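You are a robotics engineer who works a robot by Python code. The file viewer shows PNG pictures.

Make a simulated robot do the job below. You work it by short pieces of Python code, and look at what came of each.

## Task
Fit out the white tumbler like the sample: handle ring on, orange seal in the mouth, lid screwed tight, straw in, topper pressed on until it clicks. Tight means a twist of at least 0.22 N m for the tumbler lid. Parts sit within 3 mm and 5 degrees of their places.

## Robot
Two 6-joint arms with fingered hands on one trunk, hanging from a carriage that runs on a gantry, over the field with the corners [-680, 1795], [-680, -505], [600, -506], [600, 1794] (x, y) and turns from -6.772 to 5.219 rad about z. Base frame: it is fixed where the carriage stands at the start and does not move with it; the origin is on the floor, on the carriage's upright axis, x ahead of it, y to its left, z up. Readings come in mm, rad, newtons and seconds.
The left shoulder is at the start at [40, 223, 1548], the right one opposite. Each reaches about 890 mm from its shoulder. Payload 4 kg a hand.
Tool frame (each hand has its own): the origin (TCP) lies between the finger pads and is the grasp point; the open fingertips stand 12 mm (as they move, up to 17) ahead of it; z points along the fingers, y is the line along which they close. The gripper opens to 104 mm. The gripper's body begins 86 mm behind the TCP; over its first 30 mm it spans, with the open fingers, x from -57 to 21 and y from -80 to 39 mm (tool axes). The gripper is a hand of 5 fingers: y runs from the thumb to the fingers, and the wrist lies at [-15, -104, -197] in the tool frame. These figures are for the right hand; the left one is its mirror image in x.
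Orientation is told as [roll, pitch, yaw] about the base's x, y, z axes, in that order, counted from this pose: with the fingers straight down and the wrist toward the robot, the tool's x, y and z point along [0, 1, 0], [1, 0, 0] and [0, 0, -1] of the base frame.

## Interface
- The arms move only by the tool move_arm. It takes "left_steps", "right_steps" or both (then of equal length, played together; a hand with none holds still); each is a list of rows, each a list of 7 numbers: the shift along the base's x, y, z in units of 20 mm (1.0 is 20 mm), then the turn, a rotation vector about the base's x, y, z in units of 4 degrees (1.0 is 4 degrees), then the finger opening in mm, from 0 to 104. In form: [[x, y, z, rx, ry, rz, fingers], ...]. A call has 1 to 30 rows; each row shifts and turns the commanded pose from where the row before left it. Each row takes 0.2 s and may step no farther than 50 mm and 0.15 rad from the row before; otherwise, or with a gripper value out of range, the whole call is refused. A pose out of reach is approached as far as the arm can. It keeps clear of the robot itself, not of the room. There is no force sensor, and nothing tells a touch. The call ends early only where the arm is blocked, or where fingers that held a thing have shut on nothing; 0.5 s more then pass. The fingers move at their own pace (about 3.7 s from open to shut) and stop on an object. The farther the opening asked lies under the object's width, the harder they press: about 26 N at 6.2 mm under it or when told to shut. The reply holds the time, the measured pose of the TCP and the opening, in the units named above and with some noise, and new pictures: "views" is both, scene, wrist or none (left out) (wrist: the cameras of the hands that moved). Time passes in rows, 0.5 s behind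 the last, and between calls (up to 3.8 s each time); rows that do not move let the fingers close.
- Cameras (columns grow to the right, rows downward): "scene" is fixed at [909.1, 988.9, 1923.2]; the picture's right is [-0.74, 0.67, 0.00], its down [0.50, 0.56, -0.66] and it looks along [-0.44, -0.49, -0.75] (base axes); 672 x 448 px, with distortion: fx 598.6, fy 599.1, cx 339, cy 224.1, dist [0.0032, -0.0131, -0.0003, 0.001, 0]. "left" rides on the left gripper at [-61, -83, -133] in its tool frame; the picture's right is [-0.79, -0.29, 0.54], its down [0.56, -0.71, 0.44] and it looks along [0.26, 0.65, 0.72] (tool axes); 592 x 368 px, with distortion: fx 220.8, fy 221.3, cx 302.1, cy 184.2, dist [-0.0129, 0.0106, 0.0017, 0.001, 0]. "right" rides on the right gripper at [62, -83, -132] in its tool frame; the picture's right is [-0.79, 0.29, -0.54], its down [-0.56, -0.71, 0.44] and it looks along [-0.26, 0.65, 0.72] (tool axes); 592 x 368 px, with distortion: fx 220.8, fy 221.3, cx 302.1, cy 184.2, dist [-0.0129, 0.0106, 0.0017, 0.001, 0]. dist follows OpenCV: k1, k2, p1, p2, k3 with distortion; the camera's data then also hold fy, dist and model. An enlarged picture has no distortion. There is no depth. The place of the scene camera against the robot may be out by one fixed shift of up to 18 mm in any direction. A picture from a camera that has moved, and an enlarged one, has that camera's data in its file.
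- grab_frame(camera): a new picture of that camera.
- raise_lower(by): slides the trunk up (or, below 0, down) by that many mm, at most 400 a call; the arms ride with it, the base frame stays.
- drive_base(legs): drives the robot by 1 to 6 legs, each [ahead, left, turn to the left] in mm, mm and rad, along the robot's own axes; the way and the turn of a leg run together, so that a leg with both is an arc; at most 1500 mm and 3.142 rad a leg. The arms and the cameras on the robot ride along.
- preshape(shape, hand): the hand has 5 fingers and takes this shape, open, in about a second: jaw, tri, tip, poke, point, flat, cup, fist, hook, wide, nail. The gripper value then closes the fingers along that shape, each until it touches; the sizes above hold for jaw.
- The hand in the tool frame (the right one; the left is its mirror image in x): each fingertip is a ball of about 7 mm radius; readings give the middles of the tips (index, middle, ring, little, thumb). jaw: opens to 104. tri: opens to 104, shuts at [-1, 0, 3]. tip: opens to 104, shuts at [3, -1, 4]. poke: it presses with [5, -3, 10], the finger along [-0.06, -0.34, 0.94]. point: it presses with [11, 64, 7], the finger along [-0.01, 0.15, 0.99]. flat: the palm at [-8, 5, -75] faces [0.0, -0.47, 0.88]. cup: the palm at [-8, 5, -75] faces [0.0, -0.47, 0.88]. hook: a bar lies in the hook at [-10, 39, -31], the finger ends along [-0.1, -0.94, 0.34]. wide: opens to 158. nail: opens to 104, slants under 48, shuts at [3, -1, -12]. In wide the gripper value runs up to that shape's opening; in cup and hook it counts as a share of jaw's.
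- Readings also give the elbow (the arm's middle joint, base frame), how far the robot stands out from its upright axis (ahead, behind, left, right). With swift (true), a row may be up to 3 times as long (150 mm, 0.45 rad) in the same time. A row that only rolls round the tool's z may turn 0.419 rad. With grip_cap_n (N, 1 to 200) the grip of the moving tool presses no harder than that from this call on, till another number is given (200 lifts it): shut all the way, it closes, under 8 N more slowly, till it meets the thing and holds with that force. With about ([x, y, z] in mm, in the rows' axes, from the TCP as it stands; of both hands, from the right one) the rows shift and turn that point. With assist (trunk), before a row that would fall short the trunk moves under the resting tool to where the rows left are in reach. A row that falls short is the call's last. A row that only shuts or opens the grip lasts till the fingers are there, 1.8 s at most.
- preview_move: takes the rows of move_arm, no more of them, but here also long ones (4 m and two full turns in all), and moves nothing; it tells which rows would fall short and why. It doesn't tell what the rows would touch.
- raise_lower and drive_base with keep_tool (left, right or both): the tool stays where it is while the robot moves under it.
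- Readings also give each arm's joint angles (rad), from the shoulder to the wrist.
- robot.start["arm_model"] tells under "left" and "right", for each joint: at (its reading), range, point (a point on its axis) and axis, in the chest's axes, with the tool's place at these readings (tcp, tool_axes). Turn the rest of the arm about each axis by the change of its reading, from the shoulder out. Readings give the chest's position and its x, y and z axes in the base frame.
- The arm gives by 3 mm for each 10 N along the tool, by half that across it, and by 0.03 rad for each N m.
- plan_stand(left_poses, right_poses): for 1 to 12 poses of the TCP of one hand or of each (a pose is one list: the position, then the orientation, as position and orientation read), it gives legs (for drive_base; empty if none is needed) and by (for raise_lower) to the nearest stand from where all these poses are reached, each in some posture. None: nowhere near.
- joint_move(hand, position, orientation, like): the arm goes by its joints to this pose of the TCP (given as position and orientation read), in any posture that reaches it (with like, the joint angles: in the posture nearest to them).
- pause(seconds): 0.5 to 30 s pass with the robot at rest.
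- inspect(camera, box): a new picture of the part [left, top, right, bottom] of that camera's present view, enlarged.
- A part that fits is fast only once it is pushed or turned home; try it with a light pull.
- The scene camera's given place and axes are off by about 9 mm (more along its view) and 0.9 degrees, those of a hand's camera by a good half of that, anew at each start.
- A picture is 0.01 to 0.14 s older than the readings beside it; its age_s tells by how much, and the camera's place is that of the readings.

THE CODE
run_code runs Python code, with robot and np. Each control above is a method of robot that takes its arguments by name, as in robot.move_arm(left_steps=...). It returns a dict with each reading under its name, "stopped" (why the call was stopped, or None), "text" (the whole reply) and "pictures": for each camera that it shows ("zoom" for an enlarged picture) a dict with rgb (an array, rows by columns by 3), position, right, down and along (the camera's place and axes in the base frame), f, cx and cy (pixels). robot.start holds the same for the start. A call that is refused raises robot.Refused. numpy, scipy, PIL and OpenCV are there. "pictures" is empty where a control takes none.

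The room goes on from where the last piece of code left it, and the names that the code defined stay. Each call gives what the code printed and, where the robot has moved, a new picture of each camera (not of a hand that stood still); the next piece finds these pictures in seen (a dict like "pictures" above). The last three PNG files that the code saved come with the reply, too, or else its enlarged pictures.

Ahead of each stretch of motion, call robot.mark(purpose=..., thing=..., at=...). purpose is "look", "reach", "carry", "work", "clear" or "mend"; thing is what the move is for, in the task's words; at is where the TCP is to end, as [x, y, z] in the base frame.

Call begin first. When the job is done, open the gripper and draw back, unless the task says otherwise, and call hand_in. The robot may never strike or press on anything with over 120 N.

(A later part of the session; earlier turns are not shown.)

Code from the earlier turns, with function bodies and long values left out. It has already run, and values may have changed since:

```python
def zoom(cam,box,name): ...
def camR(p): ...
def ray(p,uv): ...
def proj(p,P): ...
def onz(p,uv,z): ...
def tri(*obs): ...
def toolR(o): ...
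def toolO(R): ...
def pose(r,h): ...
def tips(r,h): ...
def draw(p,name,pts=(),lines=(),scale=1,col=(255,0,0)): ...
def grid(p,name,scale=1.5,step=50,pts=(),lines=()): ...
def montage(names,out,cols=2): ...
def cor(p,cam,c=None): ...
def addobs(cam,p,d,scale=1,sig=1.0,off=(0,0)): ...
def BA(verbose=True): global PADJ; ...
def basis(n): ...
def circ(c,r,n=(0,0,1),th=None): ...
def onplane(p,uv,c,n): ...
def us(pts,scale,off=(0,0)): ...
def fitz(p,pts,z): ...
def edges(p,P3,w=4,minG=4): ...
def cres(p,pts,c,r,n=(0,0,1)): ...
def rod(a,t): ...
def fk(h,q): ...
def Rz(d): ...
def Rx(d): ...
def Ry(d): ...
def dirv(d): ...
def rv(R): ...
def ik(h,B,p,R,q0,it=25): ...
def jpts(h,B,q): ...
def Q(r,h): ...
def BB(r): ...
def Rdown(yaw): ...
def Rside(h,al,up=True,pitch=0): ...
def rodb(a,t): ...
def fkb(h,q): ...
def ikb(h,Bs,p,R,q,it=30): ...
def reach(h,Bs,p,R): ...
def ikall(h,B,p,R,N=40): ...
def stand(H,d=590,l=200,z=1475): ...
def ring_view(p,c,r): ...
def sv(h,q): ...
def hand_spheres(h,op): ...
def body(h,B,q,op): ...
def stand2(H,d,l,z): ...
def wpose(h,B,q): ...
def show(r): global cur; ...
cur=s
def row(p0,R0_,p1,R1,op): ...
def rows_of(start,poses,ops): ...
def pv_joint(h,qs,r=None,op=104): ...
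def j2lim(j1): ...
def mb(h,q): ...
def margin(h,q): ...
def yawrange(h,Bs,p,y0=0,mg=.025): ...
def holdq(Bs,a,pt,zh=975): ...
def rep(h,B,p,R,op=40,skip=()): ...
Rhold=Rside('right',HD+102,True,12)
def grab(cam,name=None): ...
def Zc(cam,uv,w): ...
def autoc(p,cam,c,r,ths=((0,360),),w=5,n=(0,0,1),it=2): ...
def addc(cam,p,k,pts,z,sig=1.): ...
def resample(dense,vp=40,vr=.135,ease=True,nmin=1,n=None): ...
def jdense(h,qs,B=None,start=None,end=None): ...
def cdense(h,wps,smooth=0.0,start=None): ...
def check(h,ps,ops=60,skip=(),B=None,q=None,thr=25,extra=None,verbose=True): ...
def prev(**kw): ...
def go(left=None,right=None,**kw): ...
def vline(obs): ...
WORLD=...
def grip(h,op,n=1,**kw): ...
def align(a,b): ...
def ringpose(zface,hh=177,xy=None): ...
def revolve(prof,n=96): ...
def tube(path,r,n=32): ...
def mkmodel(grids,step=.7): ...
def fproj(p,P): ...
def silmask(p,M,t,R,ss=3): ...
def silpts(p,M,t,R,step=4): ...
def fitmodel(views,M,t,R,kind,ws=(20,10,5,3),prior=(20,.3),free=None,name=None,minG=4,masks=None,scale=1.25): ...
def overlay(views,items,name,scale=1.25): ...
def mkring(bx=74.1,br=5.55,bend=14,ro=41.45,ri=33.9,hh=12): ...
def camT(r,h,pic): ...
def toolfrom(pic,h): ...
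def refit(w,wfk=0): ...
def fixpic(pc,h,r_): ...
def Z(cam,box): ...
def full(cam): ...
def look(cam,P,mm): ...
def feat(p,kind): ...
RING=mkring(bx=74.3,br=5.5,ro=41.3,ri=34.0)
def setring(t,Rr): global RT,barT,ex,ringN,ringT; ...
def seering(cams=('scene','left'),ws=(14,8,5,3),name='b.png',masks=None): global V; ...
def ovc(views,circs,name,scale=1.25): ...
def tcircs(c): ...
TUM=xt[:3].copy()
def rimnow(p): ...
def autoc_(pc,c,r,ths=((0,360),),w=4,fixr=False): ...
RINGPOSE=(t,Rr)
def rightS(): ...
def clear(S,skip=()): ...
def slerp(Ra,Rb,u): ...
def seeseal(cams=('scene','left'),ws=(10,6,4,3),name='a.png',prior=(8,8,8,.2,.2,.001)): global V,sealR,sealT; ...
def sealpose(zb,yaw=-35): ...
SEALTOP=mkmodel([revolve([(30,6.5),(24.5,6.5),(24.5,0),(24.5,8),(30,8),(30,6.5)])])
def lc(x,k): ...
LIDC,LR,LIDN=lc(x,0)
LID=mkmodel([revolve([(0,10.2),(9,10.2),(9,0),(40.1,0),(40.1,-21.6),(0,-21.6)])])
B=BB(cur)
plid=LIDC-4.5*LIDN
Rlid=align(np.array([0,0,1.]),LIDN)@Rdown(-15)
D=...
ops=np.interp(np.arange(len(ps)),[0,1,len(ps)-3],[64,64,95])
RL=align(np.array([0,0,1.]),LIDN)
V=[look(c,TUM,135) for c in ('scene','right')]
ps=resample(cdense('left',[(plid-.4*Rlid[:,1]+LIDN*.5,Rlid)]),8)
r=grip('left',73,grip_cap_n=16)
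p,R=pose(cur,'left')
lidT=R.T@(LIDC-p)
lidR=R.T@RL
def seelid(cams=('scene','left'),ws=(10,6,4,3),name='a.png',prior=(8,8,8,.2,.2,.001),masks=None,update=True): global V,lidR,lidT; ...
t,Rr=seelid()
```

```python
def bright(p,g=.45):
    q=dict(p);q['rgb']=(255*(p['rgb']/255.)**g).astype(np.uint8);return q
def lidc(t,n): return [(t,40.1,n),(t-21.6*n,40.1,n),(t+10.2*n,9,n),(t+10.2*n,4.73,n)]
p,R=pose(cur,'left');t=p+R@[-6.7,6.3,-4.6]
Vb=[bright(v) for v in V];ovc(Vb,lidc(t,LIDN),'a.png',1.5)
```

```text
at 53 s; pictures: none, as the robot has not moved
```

View /workdir/runs/start0/a.png

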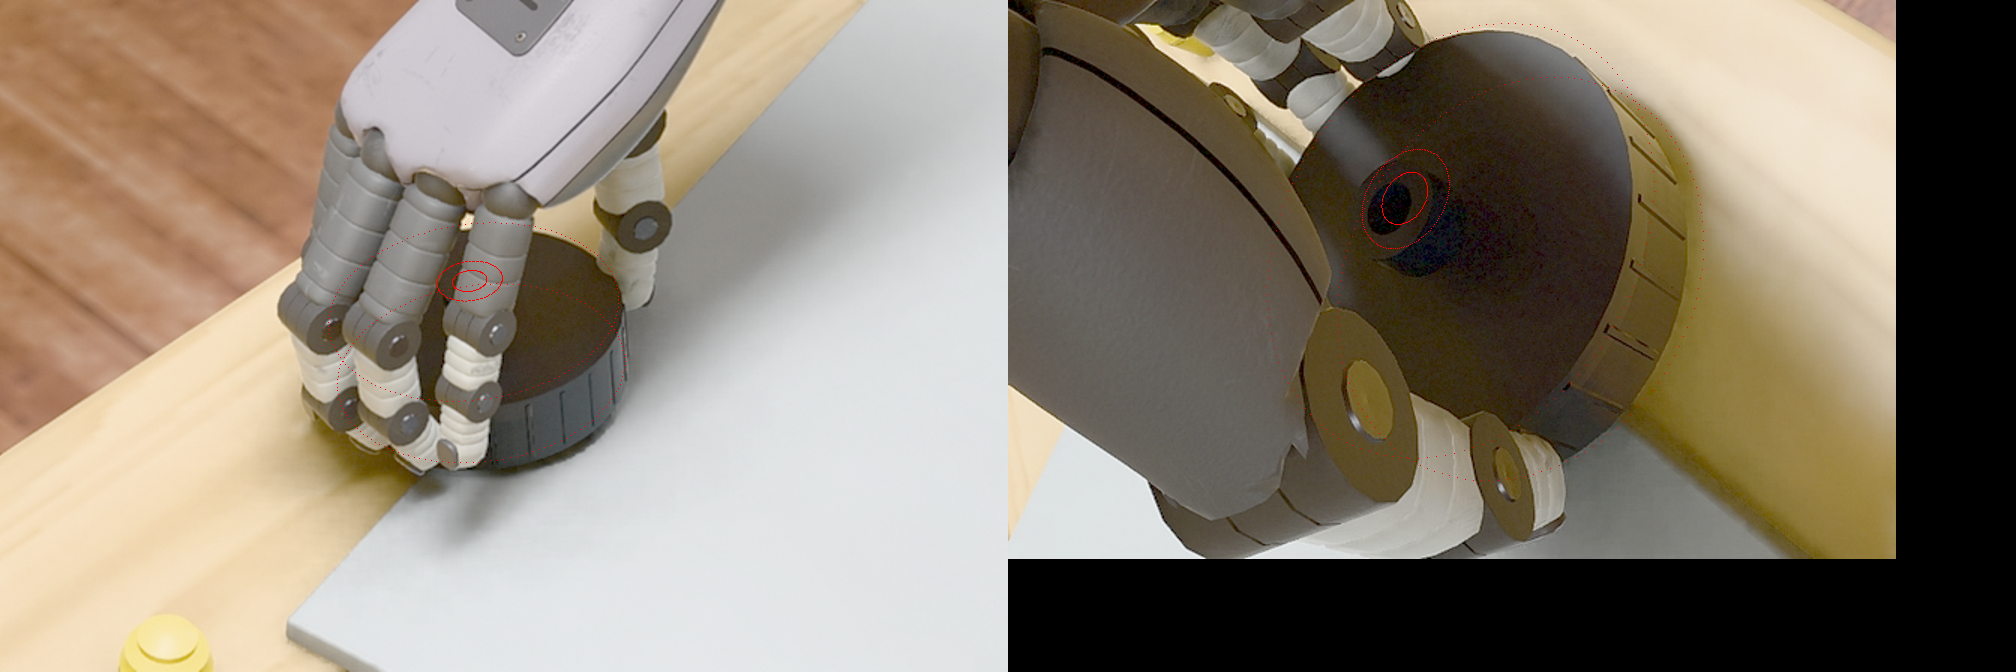

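```python
lidT=np.array([-3.5,6,-4.]);lidR=R.T@RL;WORLD.pop('lid')
B=BB(cur);Bs_=list(B);Bs_[3]=1275
print('d,l',Rz(-B[2])@(TUM-[B[0],B[1],0]))
exl=np.c_[circ(lidT+[0,0,11],30)[::6],np.full(13,13)]
pm,Rm=np.array([345,365,1115.]),Rdown(20)
D=cdense('left',[(p+LIDN*45,R),([215,345,1060],slerp(R,Rm,.7)),(pm,Rm)],39)
ps=resample(D,32,.14);q=check('left',ps,76,extra=exl,thr=35);prev(left=(ps,73))
for z in (1375,1325,1275):
    Bz=list(B);Bz[3]=z;q=check('left',[(pm,Rm)],76,B=Bz,q=q)
def lidpose(ztop,yaw,xy=None):
    R=Rdown(yaw);R=align(R@lidR[:,2],[0,0,1])@R;return np.r_[TUM[:2] if xy is None else xy,ztop]-R@lidT,R
print('to tumbler');q=check('left',resample(cdense('left',[lidpose(1095,105)],start=(pm,Rm))),76,B=Bs_,q=q,skip=('other',))
print('screw');check('left',[lidpose(1072,y) for y in range(110,-86,-15)],76,B=Bs_,q=q,skip=('other','tum'),thr=0)
print('right');qr=check('right',[(TUM*[1,1,0]+[0,0,972]-d*dirv(119),Rhold) for d in (80,40,0)],90,B=Bs_,skip=('other',))
```

```text
d,l [ 665.85  173.98 1059.66]
0 [ 74. 299. 900.] [-0.5  -0.05  2.19  0.15 -1.14 -0.68] e0.000 dq0.05 sv0.34 m0.13 {'table': 13}
1 [ 83. 298. 930.] [-0.47 -0.08  2.27  0.12 -1.24 -0.65] e0.000 dq0.10 sv0.31 m0.11 {}
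2 [102. 303. 955.] [-0.4  -0.09  2.3   0.09 -1.33 -0.58] e0.000 dq0.09 sv0.29 m0.10 {}
3 [125. 312. 975.] [-0.31 -0.09  2.3   0.06 -1.4  -0.5 ] e0.000 dq0.09 sv0.28 m0.10 {}
4 [147. 320. 996.] [-0.22 -0.1   2.29  0.03 -1.47 -0.42] e0.000 dq0.09 sv0.28 m0.10 {}
5 [ 169.  328. 1017.] [-0.13 -0.1   2.28  0.   -1.53 -0.35] e0.000 dq0.09 sv0.28 m0.10 {}
6 [ 192.  336. 1038.] [-0.04 -0.1   2.25 -0.03 -1.59 -0.27] e0.000 dq0.09 sv0.29 m0.10 {}
7 [ 216.  344. 1057.] [ 0.06 -0.1   2.21 -0.06 -1.63 -0.21] e0.000 dq0.10 sv0.30 m0.10 {}
8 [ 244.  349. 1072.] [ 0.16 -0.12  2.14 -0.09 -1.66 -0.16] e0.000 dq0.09 sv0.32 m0.08 {}
9 [ 273.  354. 1084.] [ 0.25 -0.13  2.06 -0.12 -1.66 -0.12] e0.000 dq0.09 sv0.35 m0.07 {}
10 [ 302.  358. 1097.] [ 0.33 -0.14  1.97 -0.14 -1.65 -0.07] e0.000 dq0.09 sv0.38 m0.07 {}
11 [ 331.  363. 1109.] [ 0.42 -0.15  1.87 -0.17 -1.64 -0.02] e0.000 dq0.10 sv0.41 m0.09 {}
12 [ 345.  365. 1115.] [ 0.46 -0.15  1.82 -0.18 -1.63  0.  ] e0.000 dq0.05 sv0.42 m0.11 {}
['every row is in reach']
0 [ 345.  365. 1115.] [ 0.56 -0.15  1.86 -0.19 -1.77 -0.01] e0.000 dq0.13 sv0.40 m0.14 {}
0 [ 345.  365. 1115.] [ 0.66 -0.16  1.88 -0.2  -1.89 -0.02] e0.000 dq0.12 sv0.38 m0.12 {}
0 [ 345.  365. 1115.] [ 0.78 -0.15  1.87 -0.2  -2.   -0.02] e0.000 dq0.12 sv0.37 m0.01 {}
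to tumbler
0 [ 350.  363. 1114.] [ 0.79 -0.18  1.84 -0.28 -1.97  0.01] e0.000 dq0.07 sv0.39 m0.03 {}
1 [ 359.  360. 1112.] [ 0.79 -0.24  1.78 -0.41 -1.92  0.1 ] e0.000 dq0.14 sv0.42 m0.08 {}
2 [ 368.  357. 1110.] [ 0.81 -0.28  1.71 -0.53 -1.88  0.2 ] e0.000 dq0.12 sv0.45 m0.09 {}
3 [ 378.  353. 1107.] [ 0.82 -0.31  1.63 -0.64 -1.85  0.32] e0.000 dq0.12 sv0.47 m0.06 {}
4 [ 387.  350. 1105.] [ 0.84 -0.34  1.54 -0.73 -1.83  0.46] e0.000 dq0.14 sv0.47 m0.04 {}
5 [ 396.  347. 1103.] [ 0.87 -0.35  1.44 -0.8  -1.83  0.61] e0.000 dq0.15 sv0.46 m0.03 {}
6 [ 405.  344. 1101.] [ 0.9  -0.36  1.34 -0.85 -1.84  0.77] e0.000 dq0.16 sv0.44 m0.02 {}
7 [ 415.  340. 1099.] [ 0.95 -0.37  1.22 -0.89 -1.86  0.93] e0.000 dq0.16 sv0.40 m0.03 {}
8 [ 424.  337. 1096.] [ 1.   -0.37  1.09 -0.9  -1.9   1.1 ] e0.000 dq0.17 sv0.36 m0.03 {}
9 [ 433.  334. 1094.] [ 1.07 -0.36  0.94 -0.89 -1.93  1.28] e0.000 dq0.18 sv0.32 m0.04 {'tum': 23}
10 [ 443.  330. 1092.] [ 1.15 -0.36  0.77 -0.85 -1.96  1.48] e0.000 dq0.19 sv0.26 m0.04 {'tum': 20}
11 [ 447.  329. 1091.] [ 1.2  -0.35  0.66 -0.82 -1.97  1.58] e0.000 dq0.10 sv0.22 m0.04 {'tum': 18}
screw
0 [ 448.  329. 1068.] [ 1.21 -0.35  0.56 -0.78 -1.96  1.72] e0.000 dq0.14 sv0.19 m0.05 {}
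1 [ 446.  329. 1068.] [ 1.07 -0.36  0.83 -0.87 -1.88  1.39] e0.000 dq0.33 sv0.28 m0.04 {}
2 [ 445.  330. 1068.] [ 0.98 -0.37  1.03 -0.87 -1.79  1.09] e0.000 dq0.30 sv0.35 m0.03 {}
3 [ 443.  331. 1068.] [ 0.91 -0.37  1.19 -0.8  -1.71  0.81] e0.000 dq0.28 sv0.40 m0.02 {}
4 [ 443.  333. 1068.] [ 0.87 -0.35  1.32 -0.67 -1.66  0.54] e0.000 dq0.27 sv0.44 m0.03 {}
5 [ 442.  335. 1068.] [ 0.84 -0.31  1.42 -0.49 -1.65  0.29] e0.000 dq0.25 sv0.47 m0.07 {}
6 [ 442.  337. 1068.] [ 0.84 -0.25  1.48 -0.28 -1.67  0.06] e0.000 dq0.22 sv0.49 m0.13 {}
7 [ 443.  338. 1068.] [ 0.85 -0.18  1.5  -0.05 -1.71 -0.14] e0.000 dq0.23 sv0.49 m0.20 {}
8 [ 444.  340. 1068.] [ 0.88 -0.11  1.48  0.18 -1.75 -0.32] e0.000 dq0.23 sv0.47 m0.25 {}
9 [ 445.  341. 1068.] [ 0.93 -0.04  1.41  0.38 -1.79 -0.51] e0.000 dq0.21 sv0.42 m0.21 {}
10 [ 447.  342. 1068.] [ 0.99  0.    1.28  0.55 -1.84 -0.72] e0.000 dq0.21 sv0.36 m0.17 {}
11 [ 449.  342. 1068.] [ 1.09  0.02  1.1   0.66 -1.89 -0.96] e0.000 dq0.24 sv0.29 m0.11 {}
12 [ 450.  342. 1068.] [ 1.21  0.02  0.84  0.71 -1.93 -1.24] e0.000 dq0.28 sv0.19 m0.08 {}
13 [ 452.  342. 1068.] [ 1.46  0.01  0.32  0.66 -1.87 -1.62] e0.035 dq0.52 sv0.00 m0.14 {}
right
0 [488. 265. 972.] [ 0.83 -0.21  0.79  1.2  -1.    0.05] e0.000 dq0.28 sv-0.15 m0.17 {}
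1 [469. 300. 972.] [ 0.83 -0.27  0.78  1.14 -0.95  0.06] e0.000 dq0.07 sv-0.15 m0.10 {'tum': 17}
2 [449. 335. 972.] [ 0.84 -0.34  0.73  1.11 -0.89  0.05] e0.000 dq0.06 sv-0.13 m0.04 {'tum': 5, 'bar': 23}
at 53 s; pictures: scene
```

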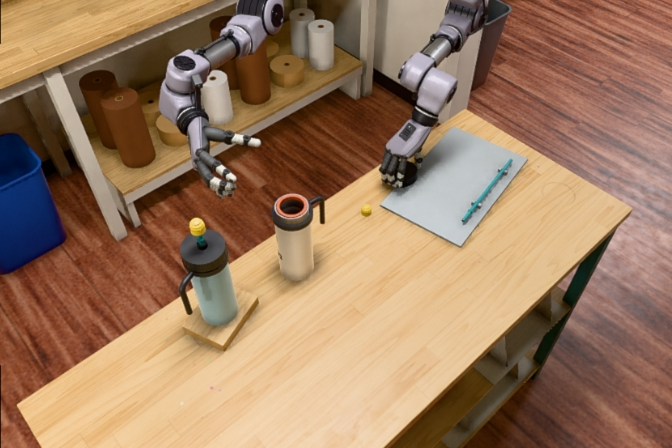

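```python
pm,Rm=np.array([415,368,1112.]),Rdown(35)
D=cdense('left',[(p+LIDN*45,R),([265,350,1098],slerp(R,Rm,.62)),(pm,Rm)],45)
ps=resample(D,30,.14);q=check('left',ps,76,extra=exl,thr=35);prev(left=(ps,73))
Bs_[3]=1283
for z in (1375,1325,1283):
    Bz=list(B);Bz[3]=z;q=check('left',[(pm,Rm)],76,B=Bz,q=q)
robot.mark(purpose='carry',thing='lid',at=(TUM+[0,0,8]).tolist())
r=go(left=(ps[:3],73));print(r['left_fingertips']);rest=ps[3:]
t,Rr=seelid()
```

```text
0 [ 74. 299. 899.] [-0.5  -0.04  2.19  0.15 -1.13 -0.68] e0.000 dq0.05 sv0.34 m0.14 {'table': 12}
1 [ 84. 298. 927.] [-0.47 -0.08  2.26  0.11 -1.23 -0.66] e0.000 dq0.09 sv0.31 m0.10 {}
2 [101. 301. 951.] [-0.41 -0.11  2.29  0.07 -1.31 -0.61] e0.000 dq0.09 sv0.30 m0.08 {}
3 [122. 307. 971.] [-0.32 -0.13  2.29  0.03 -1.39 -0.55] e0.000 dq0.08 sv0.29 m0.07 {}
4 [144. 314. 990.] [-0.24 -0.14  2.29 -0.01 -1.45 -0.49] e0.000 dq0.09 sv0.29 m0.06 {}
5 [ 166.  320. 1010.] [-0.15 -0.16  2.27 -0.06 -1.51 -0.43] e0.000 dq0.09 sv0.29 m0.04 {}
6 [ 188.  327. 1029.] [-0.06 -0.17  2.24 -0.1  -1.56 -0.37] e0.000 dq0.09 sv0.30 m0.03 {}
7 [ 210.  333. 1049.] [ 0.03 -0.18  2.21 -0.14 -1.61 -0.32] e0.000 dq0.09 sv0.30 m0.02 {}
8 [ 231.  340. 1068.] [ 0.12 -0.19  2.16 -0.18 -1.65 -0.26] e0.000 dq0.09 sv0.32 m0.01 {}
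9 [ 255.  346. 1085.] [ 0.21 -0.2   2.1  -0.22 -1.67 -0.19] e0.000 dq0.09 sv0.33 m0.00 {}
10 [ 282.  351. 1097.] [ 0.29 -0.2   2.02 -0.26 -1.66 -0.12] e0.000 dq0.09 sv0.36 m-0.00 {}
11 [ 311.  356. 1102.] [ 0.37 -0.21  1.91 -0.3  -1.63 -0.04] e0.000 dq0.11 sv0.40 m0.01 {}
12 [ 341.  359. 1105.] [ 0.44 -0.22  1.79 -0.33 -1.59  0.05] e0.000 dq0.12 sv0.44 m0.03 {}
13 [ 371.  363. 1108.] [ 0.51 -0.22  1.67 -0.37 -1.54  0.14] e0.000 dq0.12 sv0.47 m0.06 {'tum': 27}
14 [ 400.  366. 1111.] [ 0.58 -0.22  1.54 -0.39 -1.5   0.24] e0.000 dq0.13 sv0.49 m0.09 {'tum': 29}
15 [ 415.  368. 1112.] [ 0.62 -0.22  1.46 -0.41 -1.48  0.3 ] e0.000 dq0.07 sv0.49 m0.10 {'tum': 30}
["left hand would fall short: row 10, 11, 12, 13, 14, 15, 16 (row 10: the arm would meet the robot's body; short by 6.0 mm and 0.017 rad; another posture of the arm reaches the last pose; with assist the robot looks for a place from which the rows are in reach)"]
0 [ 415.  368. 1112.] [ 0.7  -0.22  1.51 -0.41 -1.59  0.27] e0.000 dq0.12 sv0.50 m0.12 {}
0 [ 415.  368. 1112.] [ 0.79 -0.23  1.53 -0.42 -1.7   0.24] e0.000 dq0.11 sv0.50 m0.14 {}
0 [ 415.  368. 1112.] [ 0.88 -0.23  1.52 -0.42 -1.78  0.23] e0.000 dq0.09 sv0.50 m0.15 {}
stopped: None t 53.8 base [-137.4  -24.6   16.9 1425.8]
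left [101.3, 302.4, 950.7] [0.171, 0.075, -0.182] open 75.6 [-0.4  -0.1   2.29  0.07 -1.32 -0.61]
right [473.0, 222.5, 1115.8] [1.36, 0.001, 0.502] open 103.9 [ 0.67 -0.17  1.06  1.15 -1.09  0.16]
 err left [ 0.68  1.46 -0.34] [0.06 0.1  0.15]
[[-11.1, 50.7, 5.1], [9.4, 47.9, 3.5], [29.9, 44.3, 0.4], [52.5, 44.1, -12.7], [-0.4, -38.7, 2.4]]
fit n [87, 120] med 0.29 t [106.85 296.6  953.64] axis [0.0507, -0.2165, 0.975] tilt 12.85 sd [0.07 0.07 0.11] [0.24 0.19 0.06]
in tool [-4.05  6.27 -4.17] change [-0.55  0.27 -0.17] axis [-1.96  0.9 ] rel tumbler [-342.35  -38.85 -106.02]
at 54 s; pictures: scene, left, a.png
```

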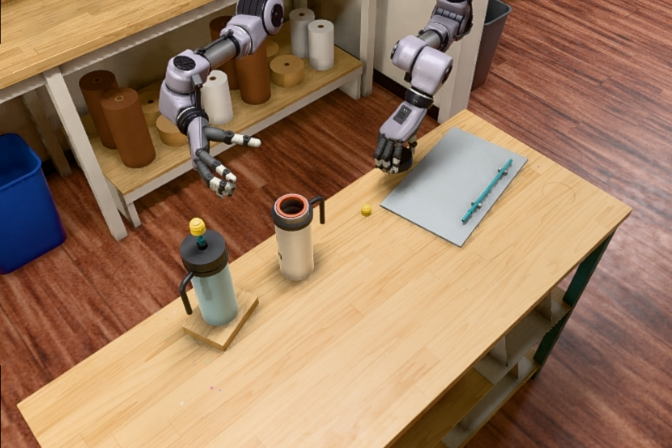

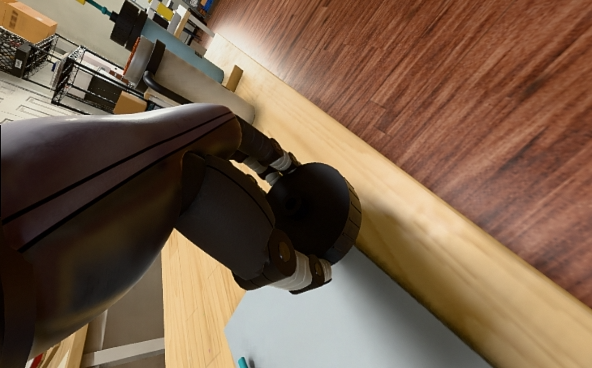

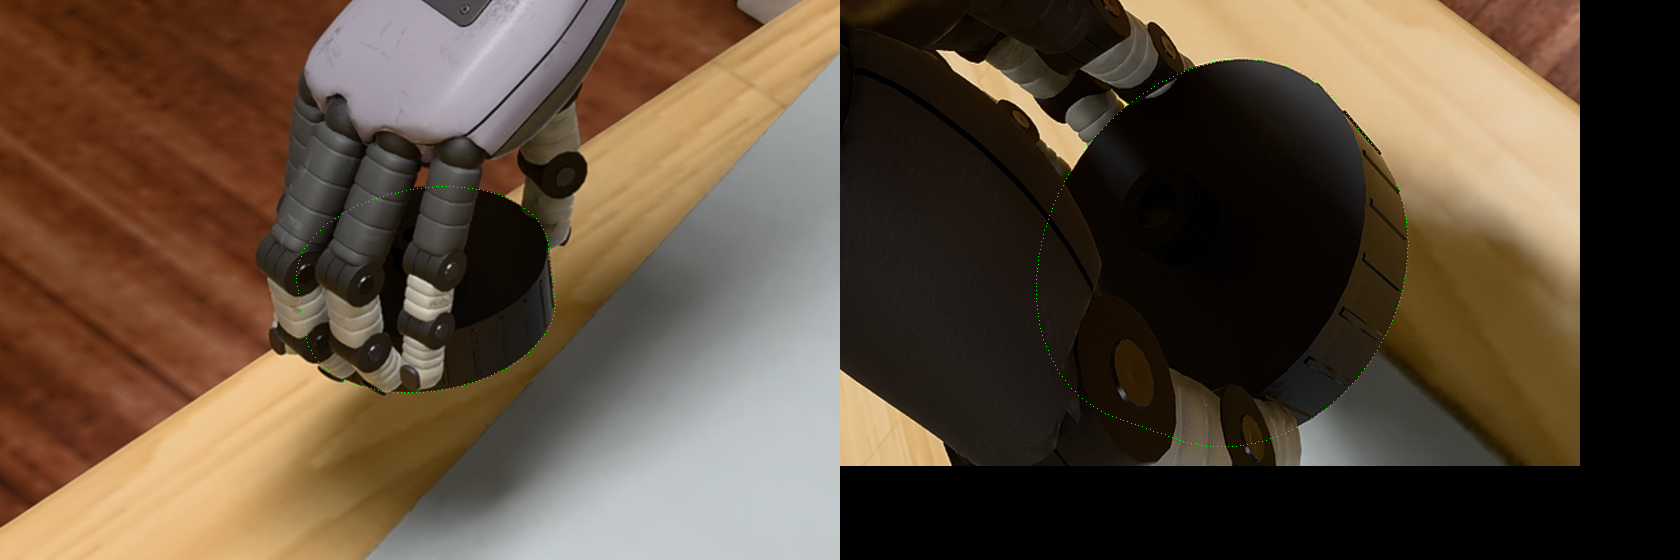

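```python
p,R=pose(cur,'left')
D=cdense('left',[([265,358,1098],slerp(R,Rm,.42)),(pm,Rm)],45)
ps=resample(D,30,.14);q=check('left',ps,76,extra=exl,thr=30)
pv=robot.preview_move(left_steps=rows_of(pose(cur,'left'),ps,73));print(pv['text'][:100])
if 'every row' in pv['text']:
    r=go(left=(ps,73))
    r=robot.raise_lower(by=-143,keep_tool='left');show(r);print(r['left_fingertips'])
```

```text
0 [112. 306. 960.] [-0.36 -0.11  2.29  0.06 -1.35 -0.58] e0.000 dq0.04 sv0.29 m0.08 {}
1 [132. 313. 979.] [-0.28 -0.12  2.29  0.03 -1.42 -0.53] e0.000 dq0.08 sv0.29 m0.08 {}
2 [153. 320. 997.] [-0.19 -0.12  2.28  0.   -1.49 -0.49] e0.000 dq0.09 sv0.29 m0.08 {}
3 [ 174.  327. 1016.] [-0.11 -0.13  2.26 -0.02 -1.55 -0.44] e0.000 dq0.09 sv0.29 m0.07 {}
4 [ 195.  334. 1035.] [-0.02 -0.13  2.23 -0.05 -1.6  -0.4 ] e0.000 dq0.09 sv0.29 m0.07 {}
5 [ 216.  341. 1054.] [ 0.07 -0.13  2.2  -0.07 -1.64 -0.35] e0.000 dq0.09 sv0.30 m0.07 {}
6 [ 236.  348. 1072.] [ 0.15 -0.13  2.15 -0.09 -1.68 -0.31] e0.000 dq0.09 sv0.31 m0.07 {}
7 [ 260.  354. 1088.] [ 0.24 -0.14  2.09 -0.13 -1.7  -0.25] e0.000 dq0.08 sv0.33 m0.06 {}
8 [ 286.  359. 1098.] [ 0.31 -0.16  2.01 -0.18 -1.68 -0.19] e0.000 dq0.09 sv0.36 m0.05 {}
9 [ 315.  361. 1103.] [ 0.38 -0.18  1.9  -0.23 -1.64 -0.1 ] e0.000 dq0.10 sv0.40 m0.05 {}
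10 [ 343.  363. 1105.] [ 0.45 -0.19  1.79 -0.29 -1.59  0.  ] e0.000 dq0.11 sv0.44 m0.06 {}
11 [ 372.  365. 1108.] [ 0.51 -0.21  1.67 -0.34 -1.54  0.11] e0.000 dq0.12 sv0.47 m0.07 {'tum': 27}
12 [ 401.  367. 1111.] [ 0.59 -0.21  1.53 -0.39 -1.5   0.23] e0.000 dq0.13 sv0.49 m0.09 {'tum': 29}
13 [ 415.  368. 1112.] [ 0.62 -0.22  1.46 -0.41 -1.47  0.3 ] e0.000 dq0.07 sv0.49 m0.10 {}
every row is in reach
left fingertips at the last pose, as now bent (base frame): [[461.0, 388.0, 11
stopped: None t 57.1 base [-137.4  -24.6   16.9 1425.8]
left [411.2, 366.6, 1112.4] [0.007, 0.005, 0.609] open 77.9 [ 0.62 -0.22  1.48 -0.41 -1.49  0.29]
right [472.9, 222.6, 1115.8] [1.36, 0.001, 0.502] open 103.9 [ 0.67 -0.17  1.06  1.15 -1.09  0.16]
 err left [-3.8 -1.4  0.4] [ 0.16  0.46 -0.11]
stopped: None t 60.0 base [-136.7  -25.6   16.9 1282.4]
left [411.2, 366.4, 1112.5] [0.007, 0.001, 0.608] open 77.8 [ 0.87 -0.23  1.54 -0.43 -1.79  0.21]
right [474.5, 223.4, 973.6] [1.36, -0.001, 0.502] open 103.9 [ 0.67 -0.17  1.06  1.15 -1.09  0.16]
[[-10.2, 51.0, 5.5], [10.8, 46.0, 3.6], [29.9, 44.3, 0.4], [52.5, 44.1, -12.7], [-0.4, -41.2, 3.0]]
at 60 s; pictures: scene, right, left
```

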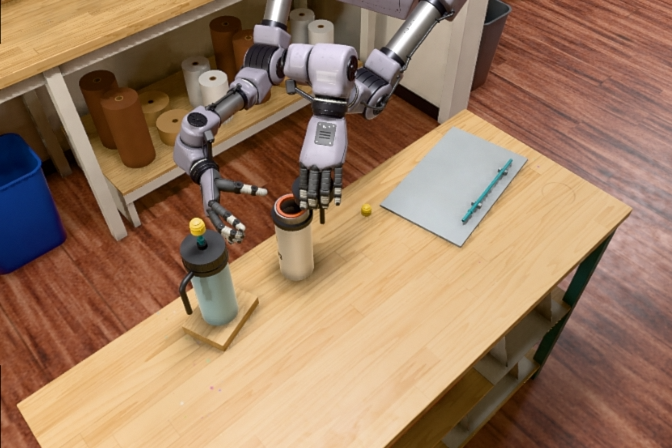

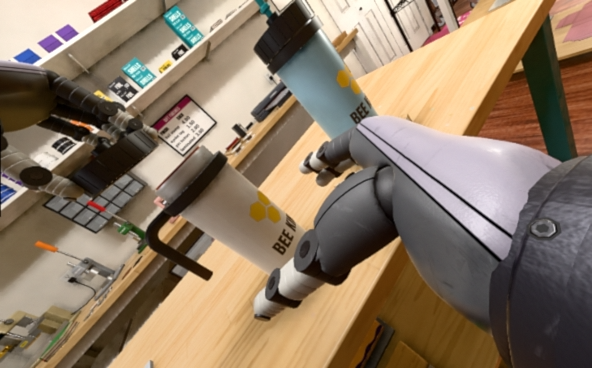

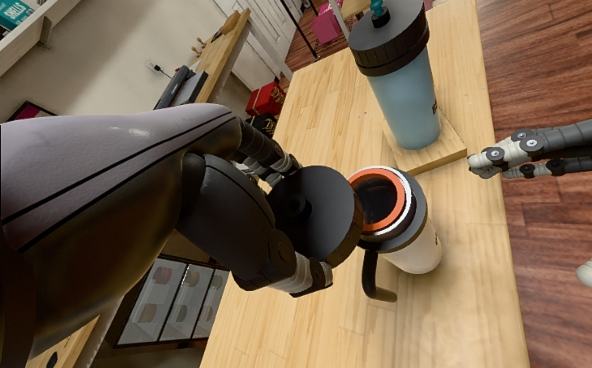

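```python
t,Rr=seelid(('scene','left','right'),ws=(16,10,6,4,3))
ovc([bright(v) for v in V[1:]],lidc(t,Rr[:,2]),'b.png',1.5)
```

```text
fit n [84, 96, 97] med 0.86 t [ 416.85  364.65 1116.95] axis [0.0723, -0.0737, 0.9947] tilt 5.93 sd [0.08 0.07 0.04] [0.06 0.11 0.06]
in tool [-4.63  3.63 -4.48] change [-0.58 -2.64 -0.32] axis [-5.43  0.93] rel tumbler [-32.35  29.2   57.29]
at 60 s; pictures: a.png, b.png
```

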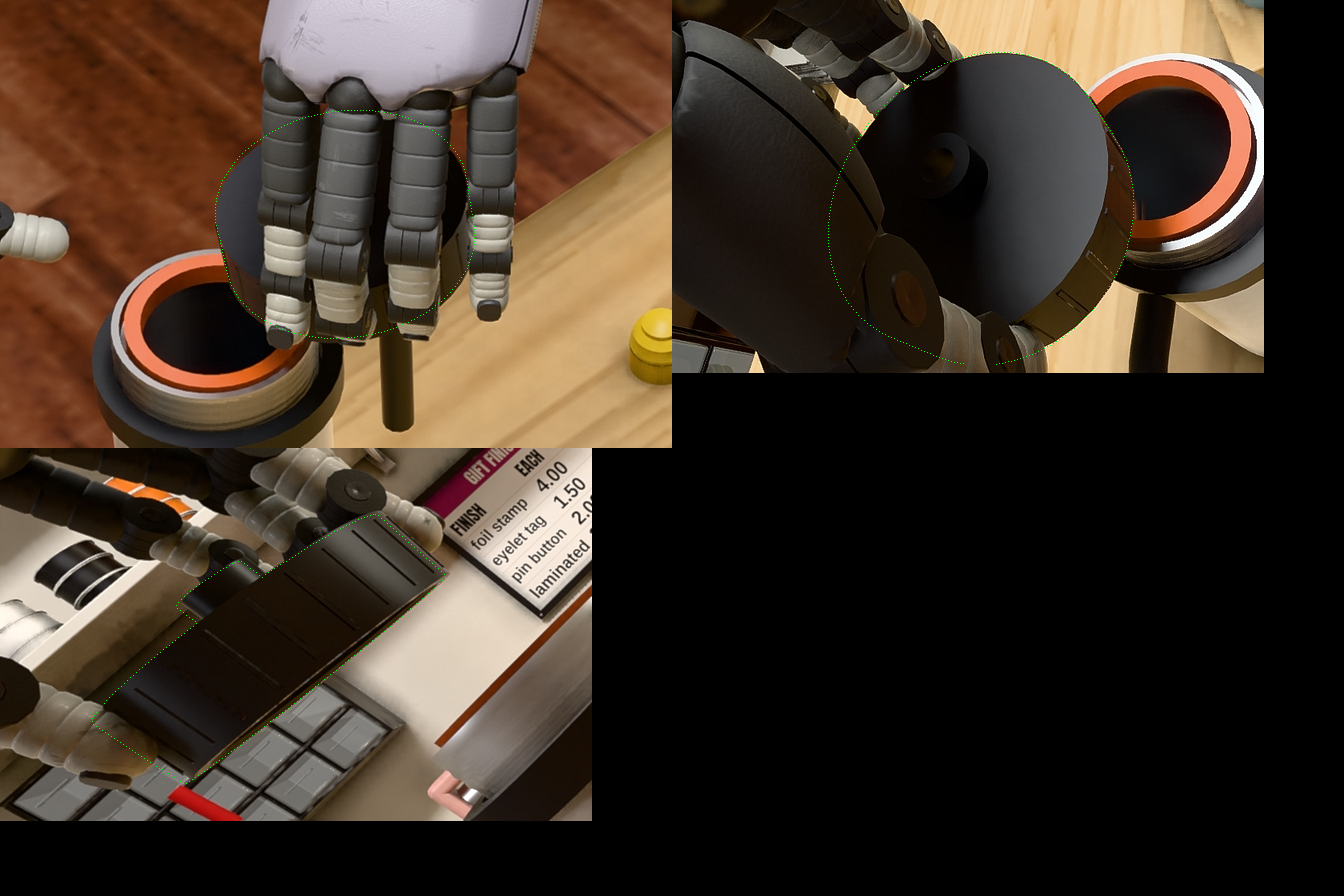

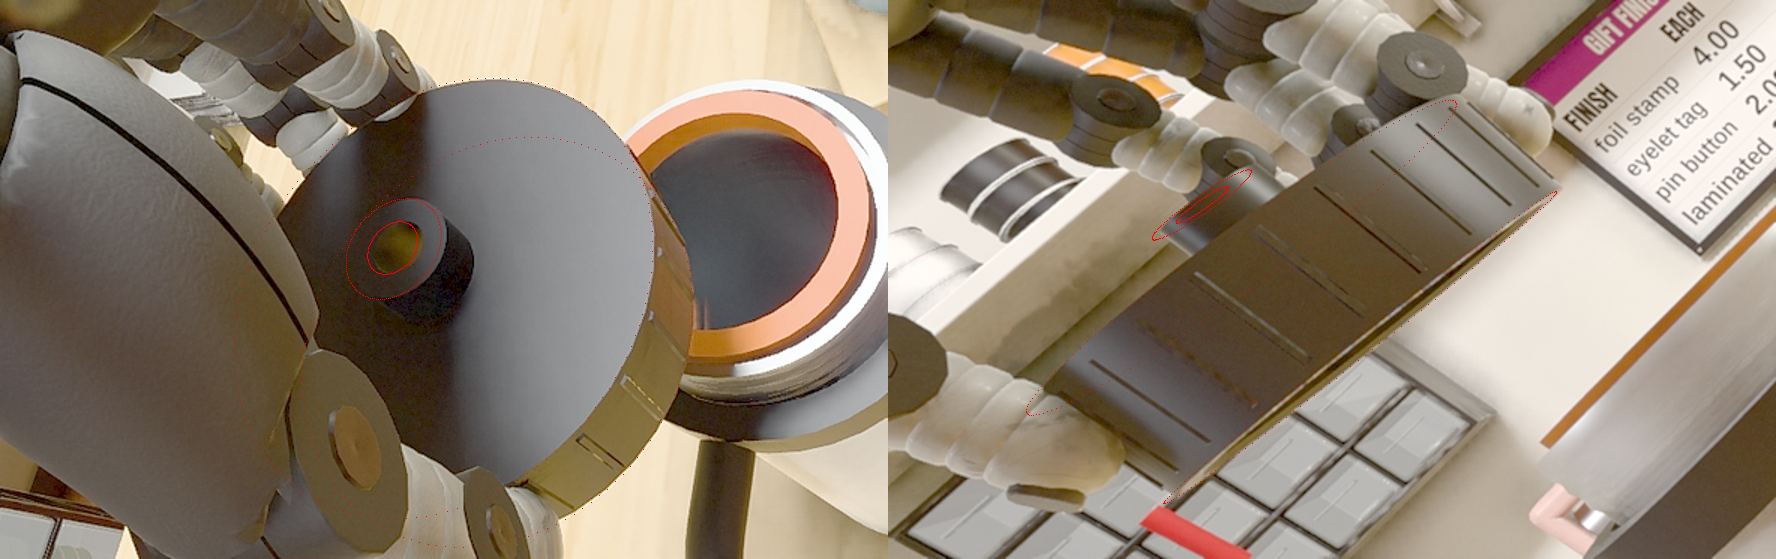

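```python
B=BB(cur);print('d,l',Rz(-B[2])@(TUM-[B[0],B[1],0]))
phold=np.r_[TUM[:2],972.]
DR=cdense('right',[(phold-75*dirv(119),Rhold),(phold,Rhold)],24)
DL=cdense('left',[lidpose(1104,100)])
n=12;psr=resample(DR,n=n);psl=resample(DL,n=n);opr=np.interp(np.arange(n),[0,2],[100,94])
check('right',psr,opr,skip=('other',));q=check('left',psl,76,extra=exl)
sc=[lidpose(1074,y) for y in range(100,-81,-15)];check('left',sc,76,q=q,skip=('other','tum'),thr=0)
prev(left=(psl+sc,70),right=(psr+[psr[-1]]*len(sc),np.r_[opr,[74]*len(sc)]))
```

```text
d,l [ 665.56  175.11 1059.66]
0 [476. 229. 973.] [ 0.69 -0.17  1.03  1.15 -1.08  0.15] e0.000 dq0.03 sv-0.23 m0.17 {}
1 [478. 239. 973.] [ 0.72 -0.19  0.97  1.16 -1.06  0.12] e0.000 dq0.06 sv-0.21 m0.17 {}
2 [481. 250. 973.] [ 0.76 -0.2   0.91  1.17 -1.03  0.09] e0.000 dq0.07 sv-0.19 m0.16 {}
3 [482. 261. 972.] [ 0.79 -0.21  0.84  1.18 -1.01  0.06] e0.000 dq0.06 sv-0.17 m0.16 {}
4 [481. 272. 972.] [ 0.82 -0.22  0.79  1.19 -0.99  0.04] e0.000 dq0.05 sv-0.15 m0.15 {}
5 [478. 282. 972.] [ 0.83 -0.24  0.75  1.19 -0.97  0.02] e0.000 dq0.04 sv-0.14 m0.14 {}
6 [473. 292. 972.] [ 0.84 -0.25  0.74  1.18 -0.95  0.02] e0.000 dq0.02 sv-0.13 m0.12 {'tum': 24}
7 [468. 302. 972.] [ 0.84 -0.27  0.73  1.17 -0.94  0.02] e0.000 dq0.02 sv-0.13 m0.10 {'tum': 18}
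8 [462. 311. 972.] [ 0.84 -0.29  0.72  1.16 -0.92  0.02] e0.000 dq0.02 sv-0.13 m0.09 {'tum': 13}
9 [457. 321. 972.] [ 0.84 -0.31  0.71  1.15 -0.91  0.01] e0.000 dq0.02 sv-0.12 m0.07 {'tum': 9}
10 [452. 331. 972.] [ 0.85 -0.33  0.69  1.14 -0.89  0.01] e0.000 dq0.02 sv-0.12 m0.05 {'tum': 7}
11 [449. 335. 972.] [ 0.85 -0.33  0.68  1.14 -0.88  0.  ] e0.000 dq0.01 sv-0.11 m0.04 {'tum': 6, 'bar': 23}
0 [ 413.  365. 1112.] [ 0.87 -0.24  1.52 -0.47 -1.78  0.26] e0.000 dq0.04 sv0.49 m0.14 {}
1 [ 416.  362. 1111.] [ 0.88 -0.27  1.49 -0.55 -1.77  0.35] e0.000 dq0.09 sv0.49 m0.11 {}
2 [ 419.  358. 1109.] [ 0.88 -0.29  1.45 -0.62 -1.75  0.45] e0.000 dq0.10 sv0.48 m0.09 {}
3 [ 422.  355. 1108.] [ 0.89 -0.31  1.4  -0.69 -1.75  0.56] e0.000 dq0.10 sv0.46 m0.07 {}
4 [ 425.  352. 1107.] [ 0.9  -0.33  1.35 -0.75 -1.75  0.67] e0.000 dq0.11 sv0.45 m0.05 {'tum': 25}
5 [ 428.  349. 1106.] [ 0.92 -0.34  1.3  -0.8  -1.76  0.78] e0.000 dq0.11 sv0.43 m0.04 {'tum': 23}
6 [ 432.  346. 1105.] [ 0.94 -0.35  1.24 -0.84 -1.78  0.9 ] e0.000 dq0.12 sv0.41 m0.04 {'tum': 22}
7 [ 435.  342. 1103.] [ 0.96 -0.36  1.17 -0.88 -1.8   1.02] e0.000 dq0.12 sv0.39 m0.03 {'tum': 20}
8 [ 438.  339. 1102.] [ 0.98 -0.37  1.1  -0.9  -1.82  1.14] e0.000 dq0.12 sv0.37 m0.03 {'tum': 19}
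9 [ 441.  336. 1101.] [ 1.02 -0.37  1.03 -0.91 -1.85  1.26] e0.000 dq0.13 sv0.35 m0.03 {'tum': 17}
10 [ 444.  333. 1100.] [ 1.05 -0.37  0.94 -0.91 -1.89  1.39] e0.000 dq0.13 sv0.32 m0.03 {'tum': 16}
11 [ 446.  331. 1099.] [ 1.07 -0.37  0.9  -0.91 -1.9   1.46] e0.000 dq0.07 sv0.30 m0.03 {'tum': 15}
0 [ 446.  331. 1069.] [ 1.02 -0.37  0.9  -0.91 -1.86  1.49] e0.000 dq0.05 sv0.30 m0.03 {}
1 [ 445.  332. 1069.] [ 0.93 -0.38  1.09 -0.89 -1.76  1.2 ] e0.000 dq0.29 sv0.37 m0.01 {}
2 [ 444.  334. 1069.] [ 0.86 -0.37  1.25 -0.81 -1.68  0.91] e0.000 dq0.28 sv0.42 m0.01 {}
3 [ 444.  335. 1069.] [ 0.83 -0.34  1.37 -0.66 -1.63  0.65] e0.000 dq0.27 sv0.46 m0.03 {}
4 [ 444.  336. 1069.] [ 0.81 -0.29  1.46 -0.46 -1.63  0.4 ] e0.000 dq0.25 sv0.49 m0.08 {}
5 [ 444.  338. 1069.] [ 0.81 -0.23  1.51 -0.24 -1.65  0.18] e0.000 dq0.23 sv0.50 m0.14 {}
6 [ 445.  339. 1069.] [ 0.83 -0.15  1.52 -0.   -1.69 -0.01] e0.000 dq0.24 sv0.50 m0.22 {}
7 [ 446.  340. 1069.] [ 0.86 -0.08  1.48  0.23 -1.73 -0.2 ] e0.000 dq0.23 sv0.47 m0.28 {}
8 [ 447.  341. 1069.] [ 0.92 -0.02  1.39  0.44 -1.77 -0.39] e0.000 dq0.21 sv0.41 m0.24 {}
9 [ 449.  341. 1069.] [ 1.    0.02  1.25  0.6  -1.82 -0.61] e0.000 dq0.22 sv0.35 m0.19 {}
10 [ 450.  341. 1069.] [ 1.1   0.04  1.04  0.7  -1.87 -0.86] e0.000 dq0.25 sv0.26 m0.14 {}
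11 [ 451.  340. 1069.] [ 1.26  0.03  0.72  0.72 -1.89 -1.16] e0.000 dq0.32 sv0.14 m0.12 {}
12 [ 453.  340. 1069.] [ 1.7   0.01 -0.21  0.61 -1.66 -1.68] e0.056 dq0.93 sv-0.17 m-0.24 {}
['left hand would fall short: row 25 (row 25: the arm is stretched; short by 2.0 mm and 0.14 rad; no clear posture reaches the last pose from here; it does with the tool turned by [0.436, -0.297, -0.035] rad about the base axes; with assist the robot looks for a place from which the rows are in reach)']
at 60 s; pictures: scene
```

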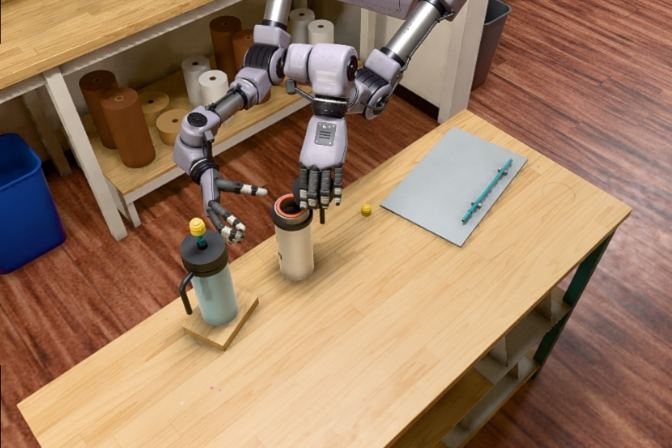

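```python
DL=cdense('left',[lidpose(1099,110)]);psl=resample(DL,n=n);q=check('left',psl[-2:],76,extra=exl,q=q)
pv=robot.preview_move(left_steps=rows_of(pose(cur,'left'),psl,70),right_steps=rows_of(pose(cur,'right'),psr,opr));print(pv['text'][:100])
if 'every row' in pv['text']:
    robot.mark(purpose='reach',thing='white tumbler',at=phold.tolist())
    r=go(left=(psl,70),right=(psr,opr),grip_cap_n=200);print(r['left_fingertips'],r['right_fingertips'])
    t,Rr=seelid(('scene','left','right'),ws=(16,10,6,4,3))
    p,R=pose(cur,'right');print('axis in right tool',[R.T@(np.r_[TUM[:2],z]-p) for z in (982,972,942)])
```

```text
0 [ 445.  332. 1095.] [ 1.11 -0.36  0.8  -0.89 -1.94  1.59] e0.000 dq0.13 sv0.27 m0.04 {'tum': 11}
1 [ 446.  331. 1094.] [ 1.14 -0.36  0.74 -0.87 -1.96  1.67] e0.000 dq0.08 sv0.25 m0.04 {'tum': 10}
every row is in reach
left fingertips at the last pose, as now bent (base frame): [[438.0, 382.0, 10
stopped: None t 62.9 base [-136.7  -25.7   16.9 1282.4]
left [446.3, 331.5, 1093.2] [-0.098, -0.019, 1.922] open 69.3 [ 1.14 -0.36  0.74 -0.87 -1.96  1.68]
right [448.7, 334.7, 969.8] [1.36, 0.001, 0.502] open 94.1 [ 0.84 -0.33  0.69  1.13 -0.88  0.01]
 err left [-0.19  0.82 -0.84] [ 0.21 -0.11  0.08]
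 err right [-0.5  -0.75 -2.2 ] [-0.1   0.01 -0.24]
[[-10.2, 51.0, 5.5], [10.4, 47.5, 3.8], [29.9, 44.3, 0.4], [52.5, 44.1, -12.7], [-0.2, -36.6, 3.2]] [[10.8, 53.8, 4.3], [-10.1, 54.2, 4.0], [-31.2, 54.2, -0.3], [-54.2, 49.1, -15.2], [0.4, -55.3, 3.2]]
fit n [125, 106, 139] med 0.72 t [ 449.08  339.71 1096.16] axis [-0.0163, -0.0197, 0.9997] tilt 1.47 sd [0.05 0.08 0.04] [0.07 0.13 0.06]
in tool [-5.68  6.81 -2.28] change [-1.05  3.18  2.2 ] axis [-4.34  0.35] rel tumbler [-0.12  4.26 36.5 ]
axis in right tool [array([12.02,  0.79, -2.15]), array([ 2.24,  0.8 , -0.05]), array([-27.1 ,   0.83,   6.22])]
at 63 s; pictures: scene, right, left, a.png
```

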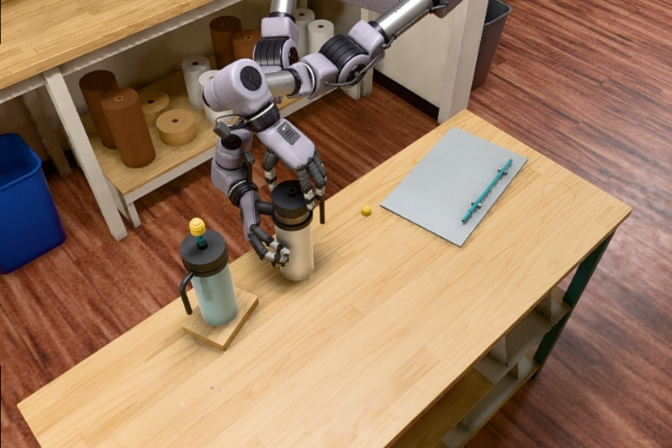

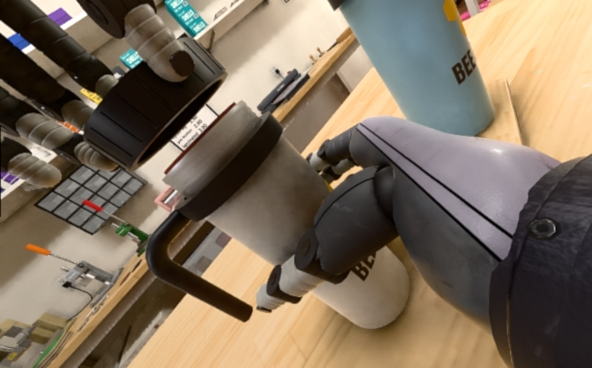

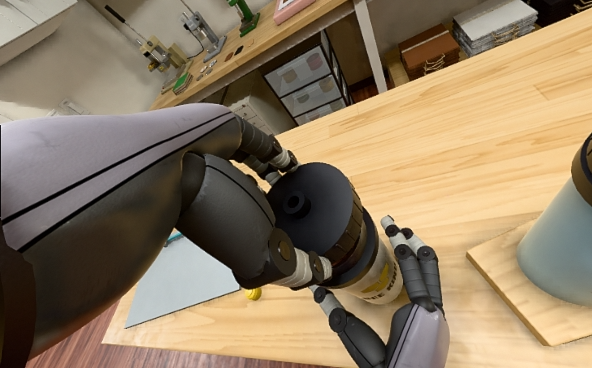

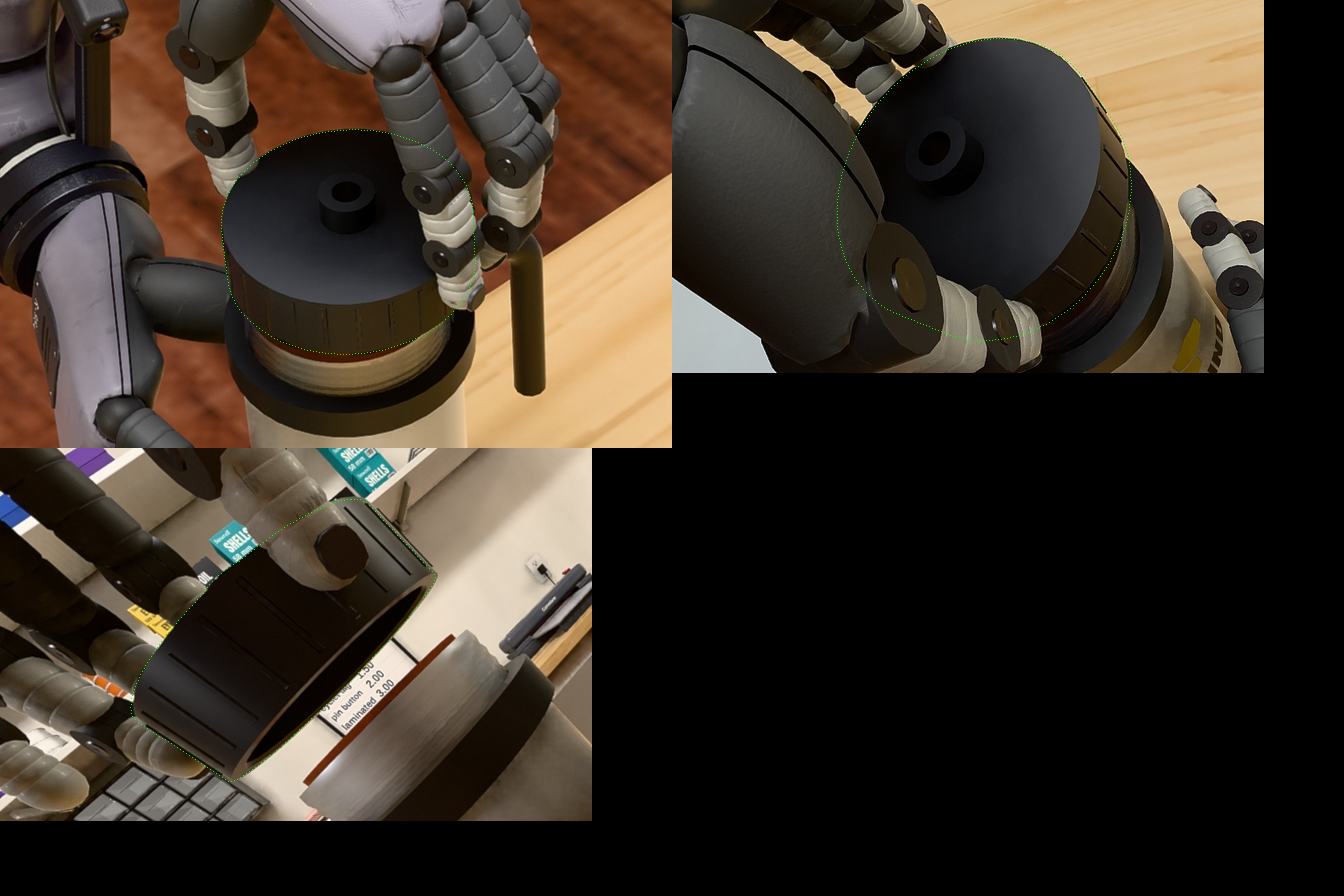

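```python
Vr0=look('right',TUM-[0,0,30],200);Vs0=look('scene',TUM-[0,0,90],300)
r=grip('right',66,2,grip_cap_n=7)
r=grip('right',66,1,grip_cap_n=200)
V=[look(c,TUM-[0,0,25],170) for c in ('scene','left','right')]
tr_,Rr_=fitmodel(V,RING,*RINGPOSE,'dark',ws=(10,6,4,3),masks=[lambda X,C:(np.hypot(X[:,0],X[:,1])>38)]*3,name='a.png',scale=1);print(tr_-RINGPOSE[0])
ovc([Vr0,V[2],V[0],V[1]],[(TUM,33.5),(TUM-[0,0,28.3],37)],'b.png',1)
```

```text
stopped: None t 64.5 base [-136.8  -25.6   16.9 1282.4]
left [446.3, 331.6, 1093.0] [-0.097, -0.018, 1.926] open 77.9 [ 1.14 -0.36  0.73 -0.87 -1.96  1.69]
right [448.2, 334.8, 969.7] [1.356, 0.0, 0.5] open 68.5 [ 0.84 -0.34  0.7   1.13 -0.88  0.01]
[[8.9, 40.8, 3.8], [-10.4, 41.6, 4.2], [-30.1, 41.8, 0.1], [-52.0, 41.6, -12.3], [-0.1, -42.1, 3.5]]
stopped: None t 65.2 base [-136.8  -25.6   16.9 1282.4]
left [446.2, 331.6, 1092.9] [-0.097, -0.018, 1.926] open 69.8 [ 1.14 -0.36  0.73 -0.87 -1.96  1.69]
right [448.2, 334.8, 969.6] [1.356, 0.0, 0.5] open 66.6 [ 0.84 -0.34  0.7   1.13 -0.88  0.01]
[[8.9, 40.8, 3.8], [-10.4, 41.6, 4.2], [-30.1, 41.8, 0.1], [-52.0, 41.6, -12.3], [-0.1, -42.1, 3.5]]
fit n [190, 101, 123] med 0.4 t [ 447.63  334.73 1031.57] axis [0.0016, 0.004, -1.0] tilt 0.24 sd [0.04 0.06 0.05] [0.09 0.06 0.11]
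[-1.05 -0.27  0.64]
at 65 s; pictures: scene, right, a.png, b.png
```

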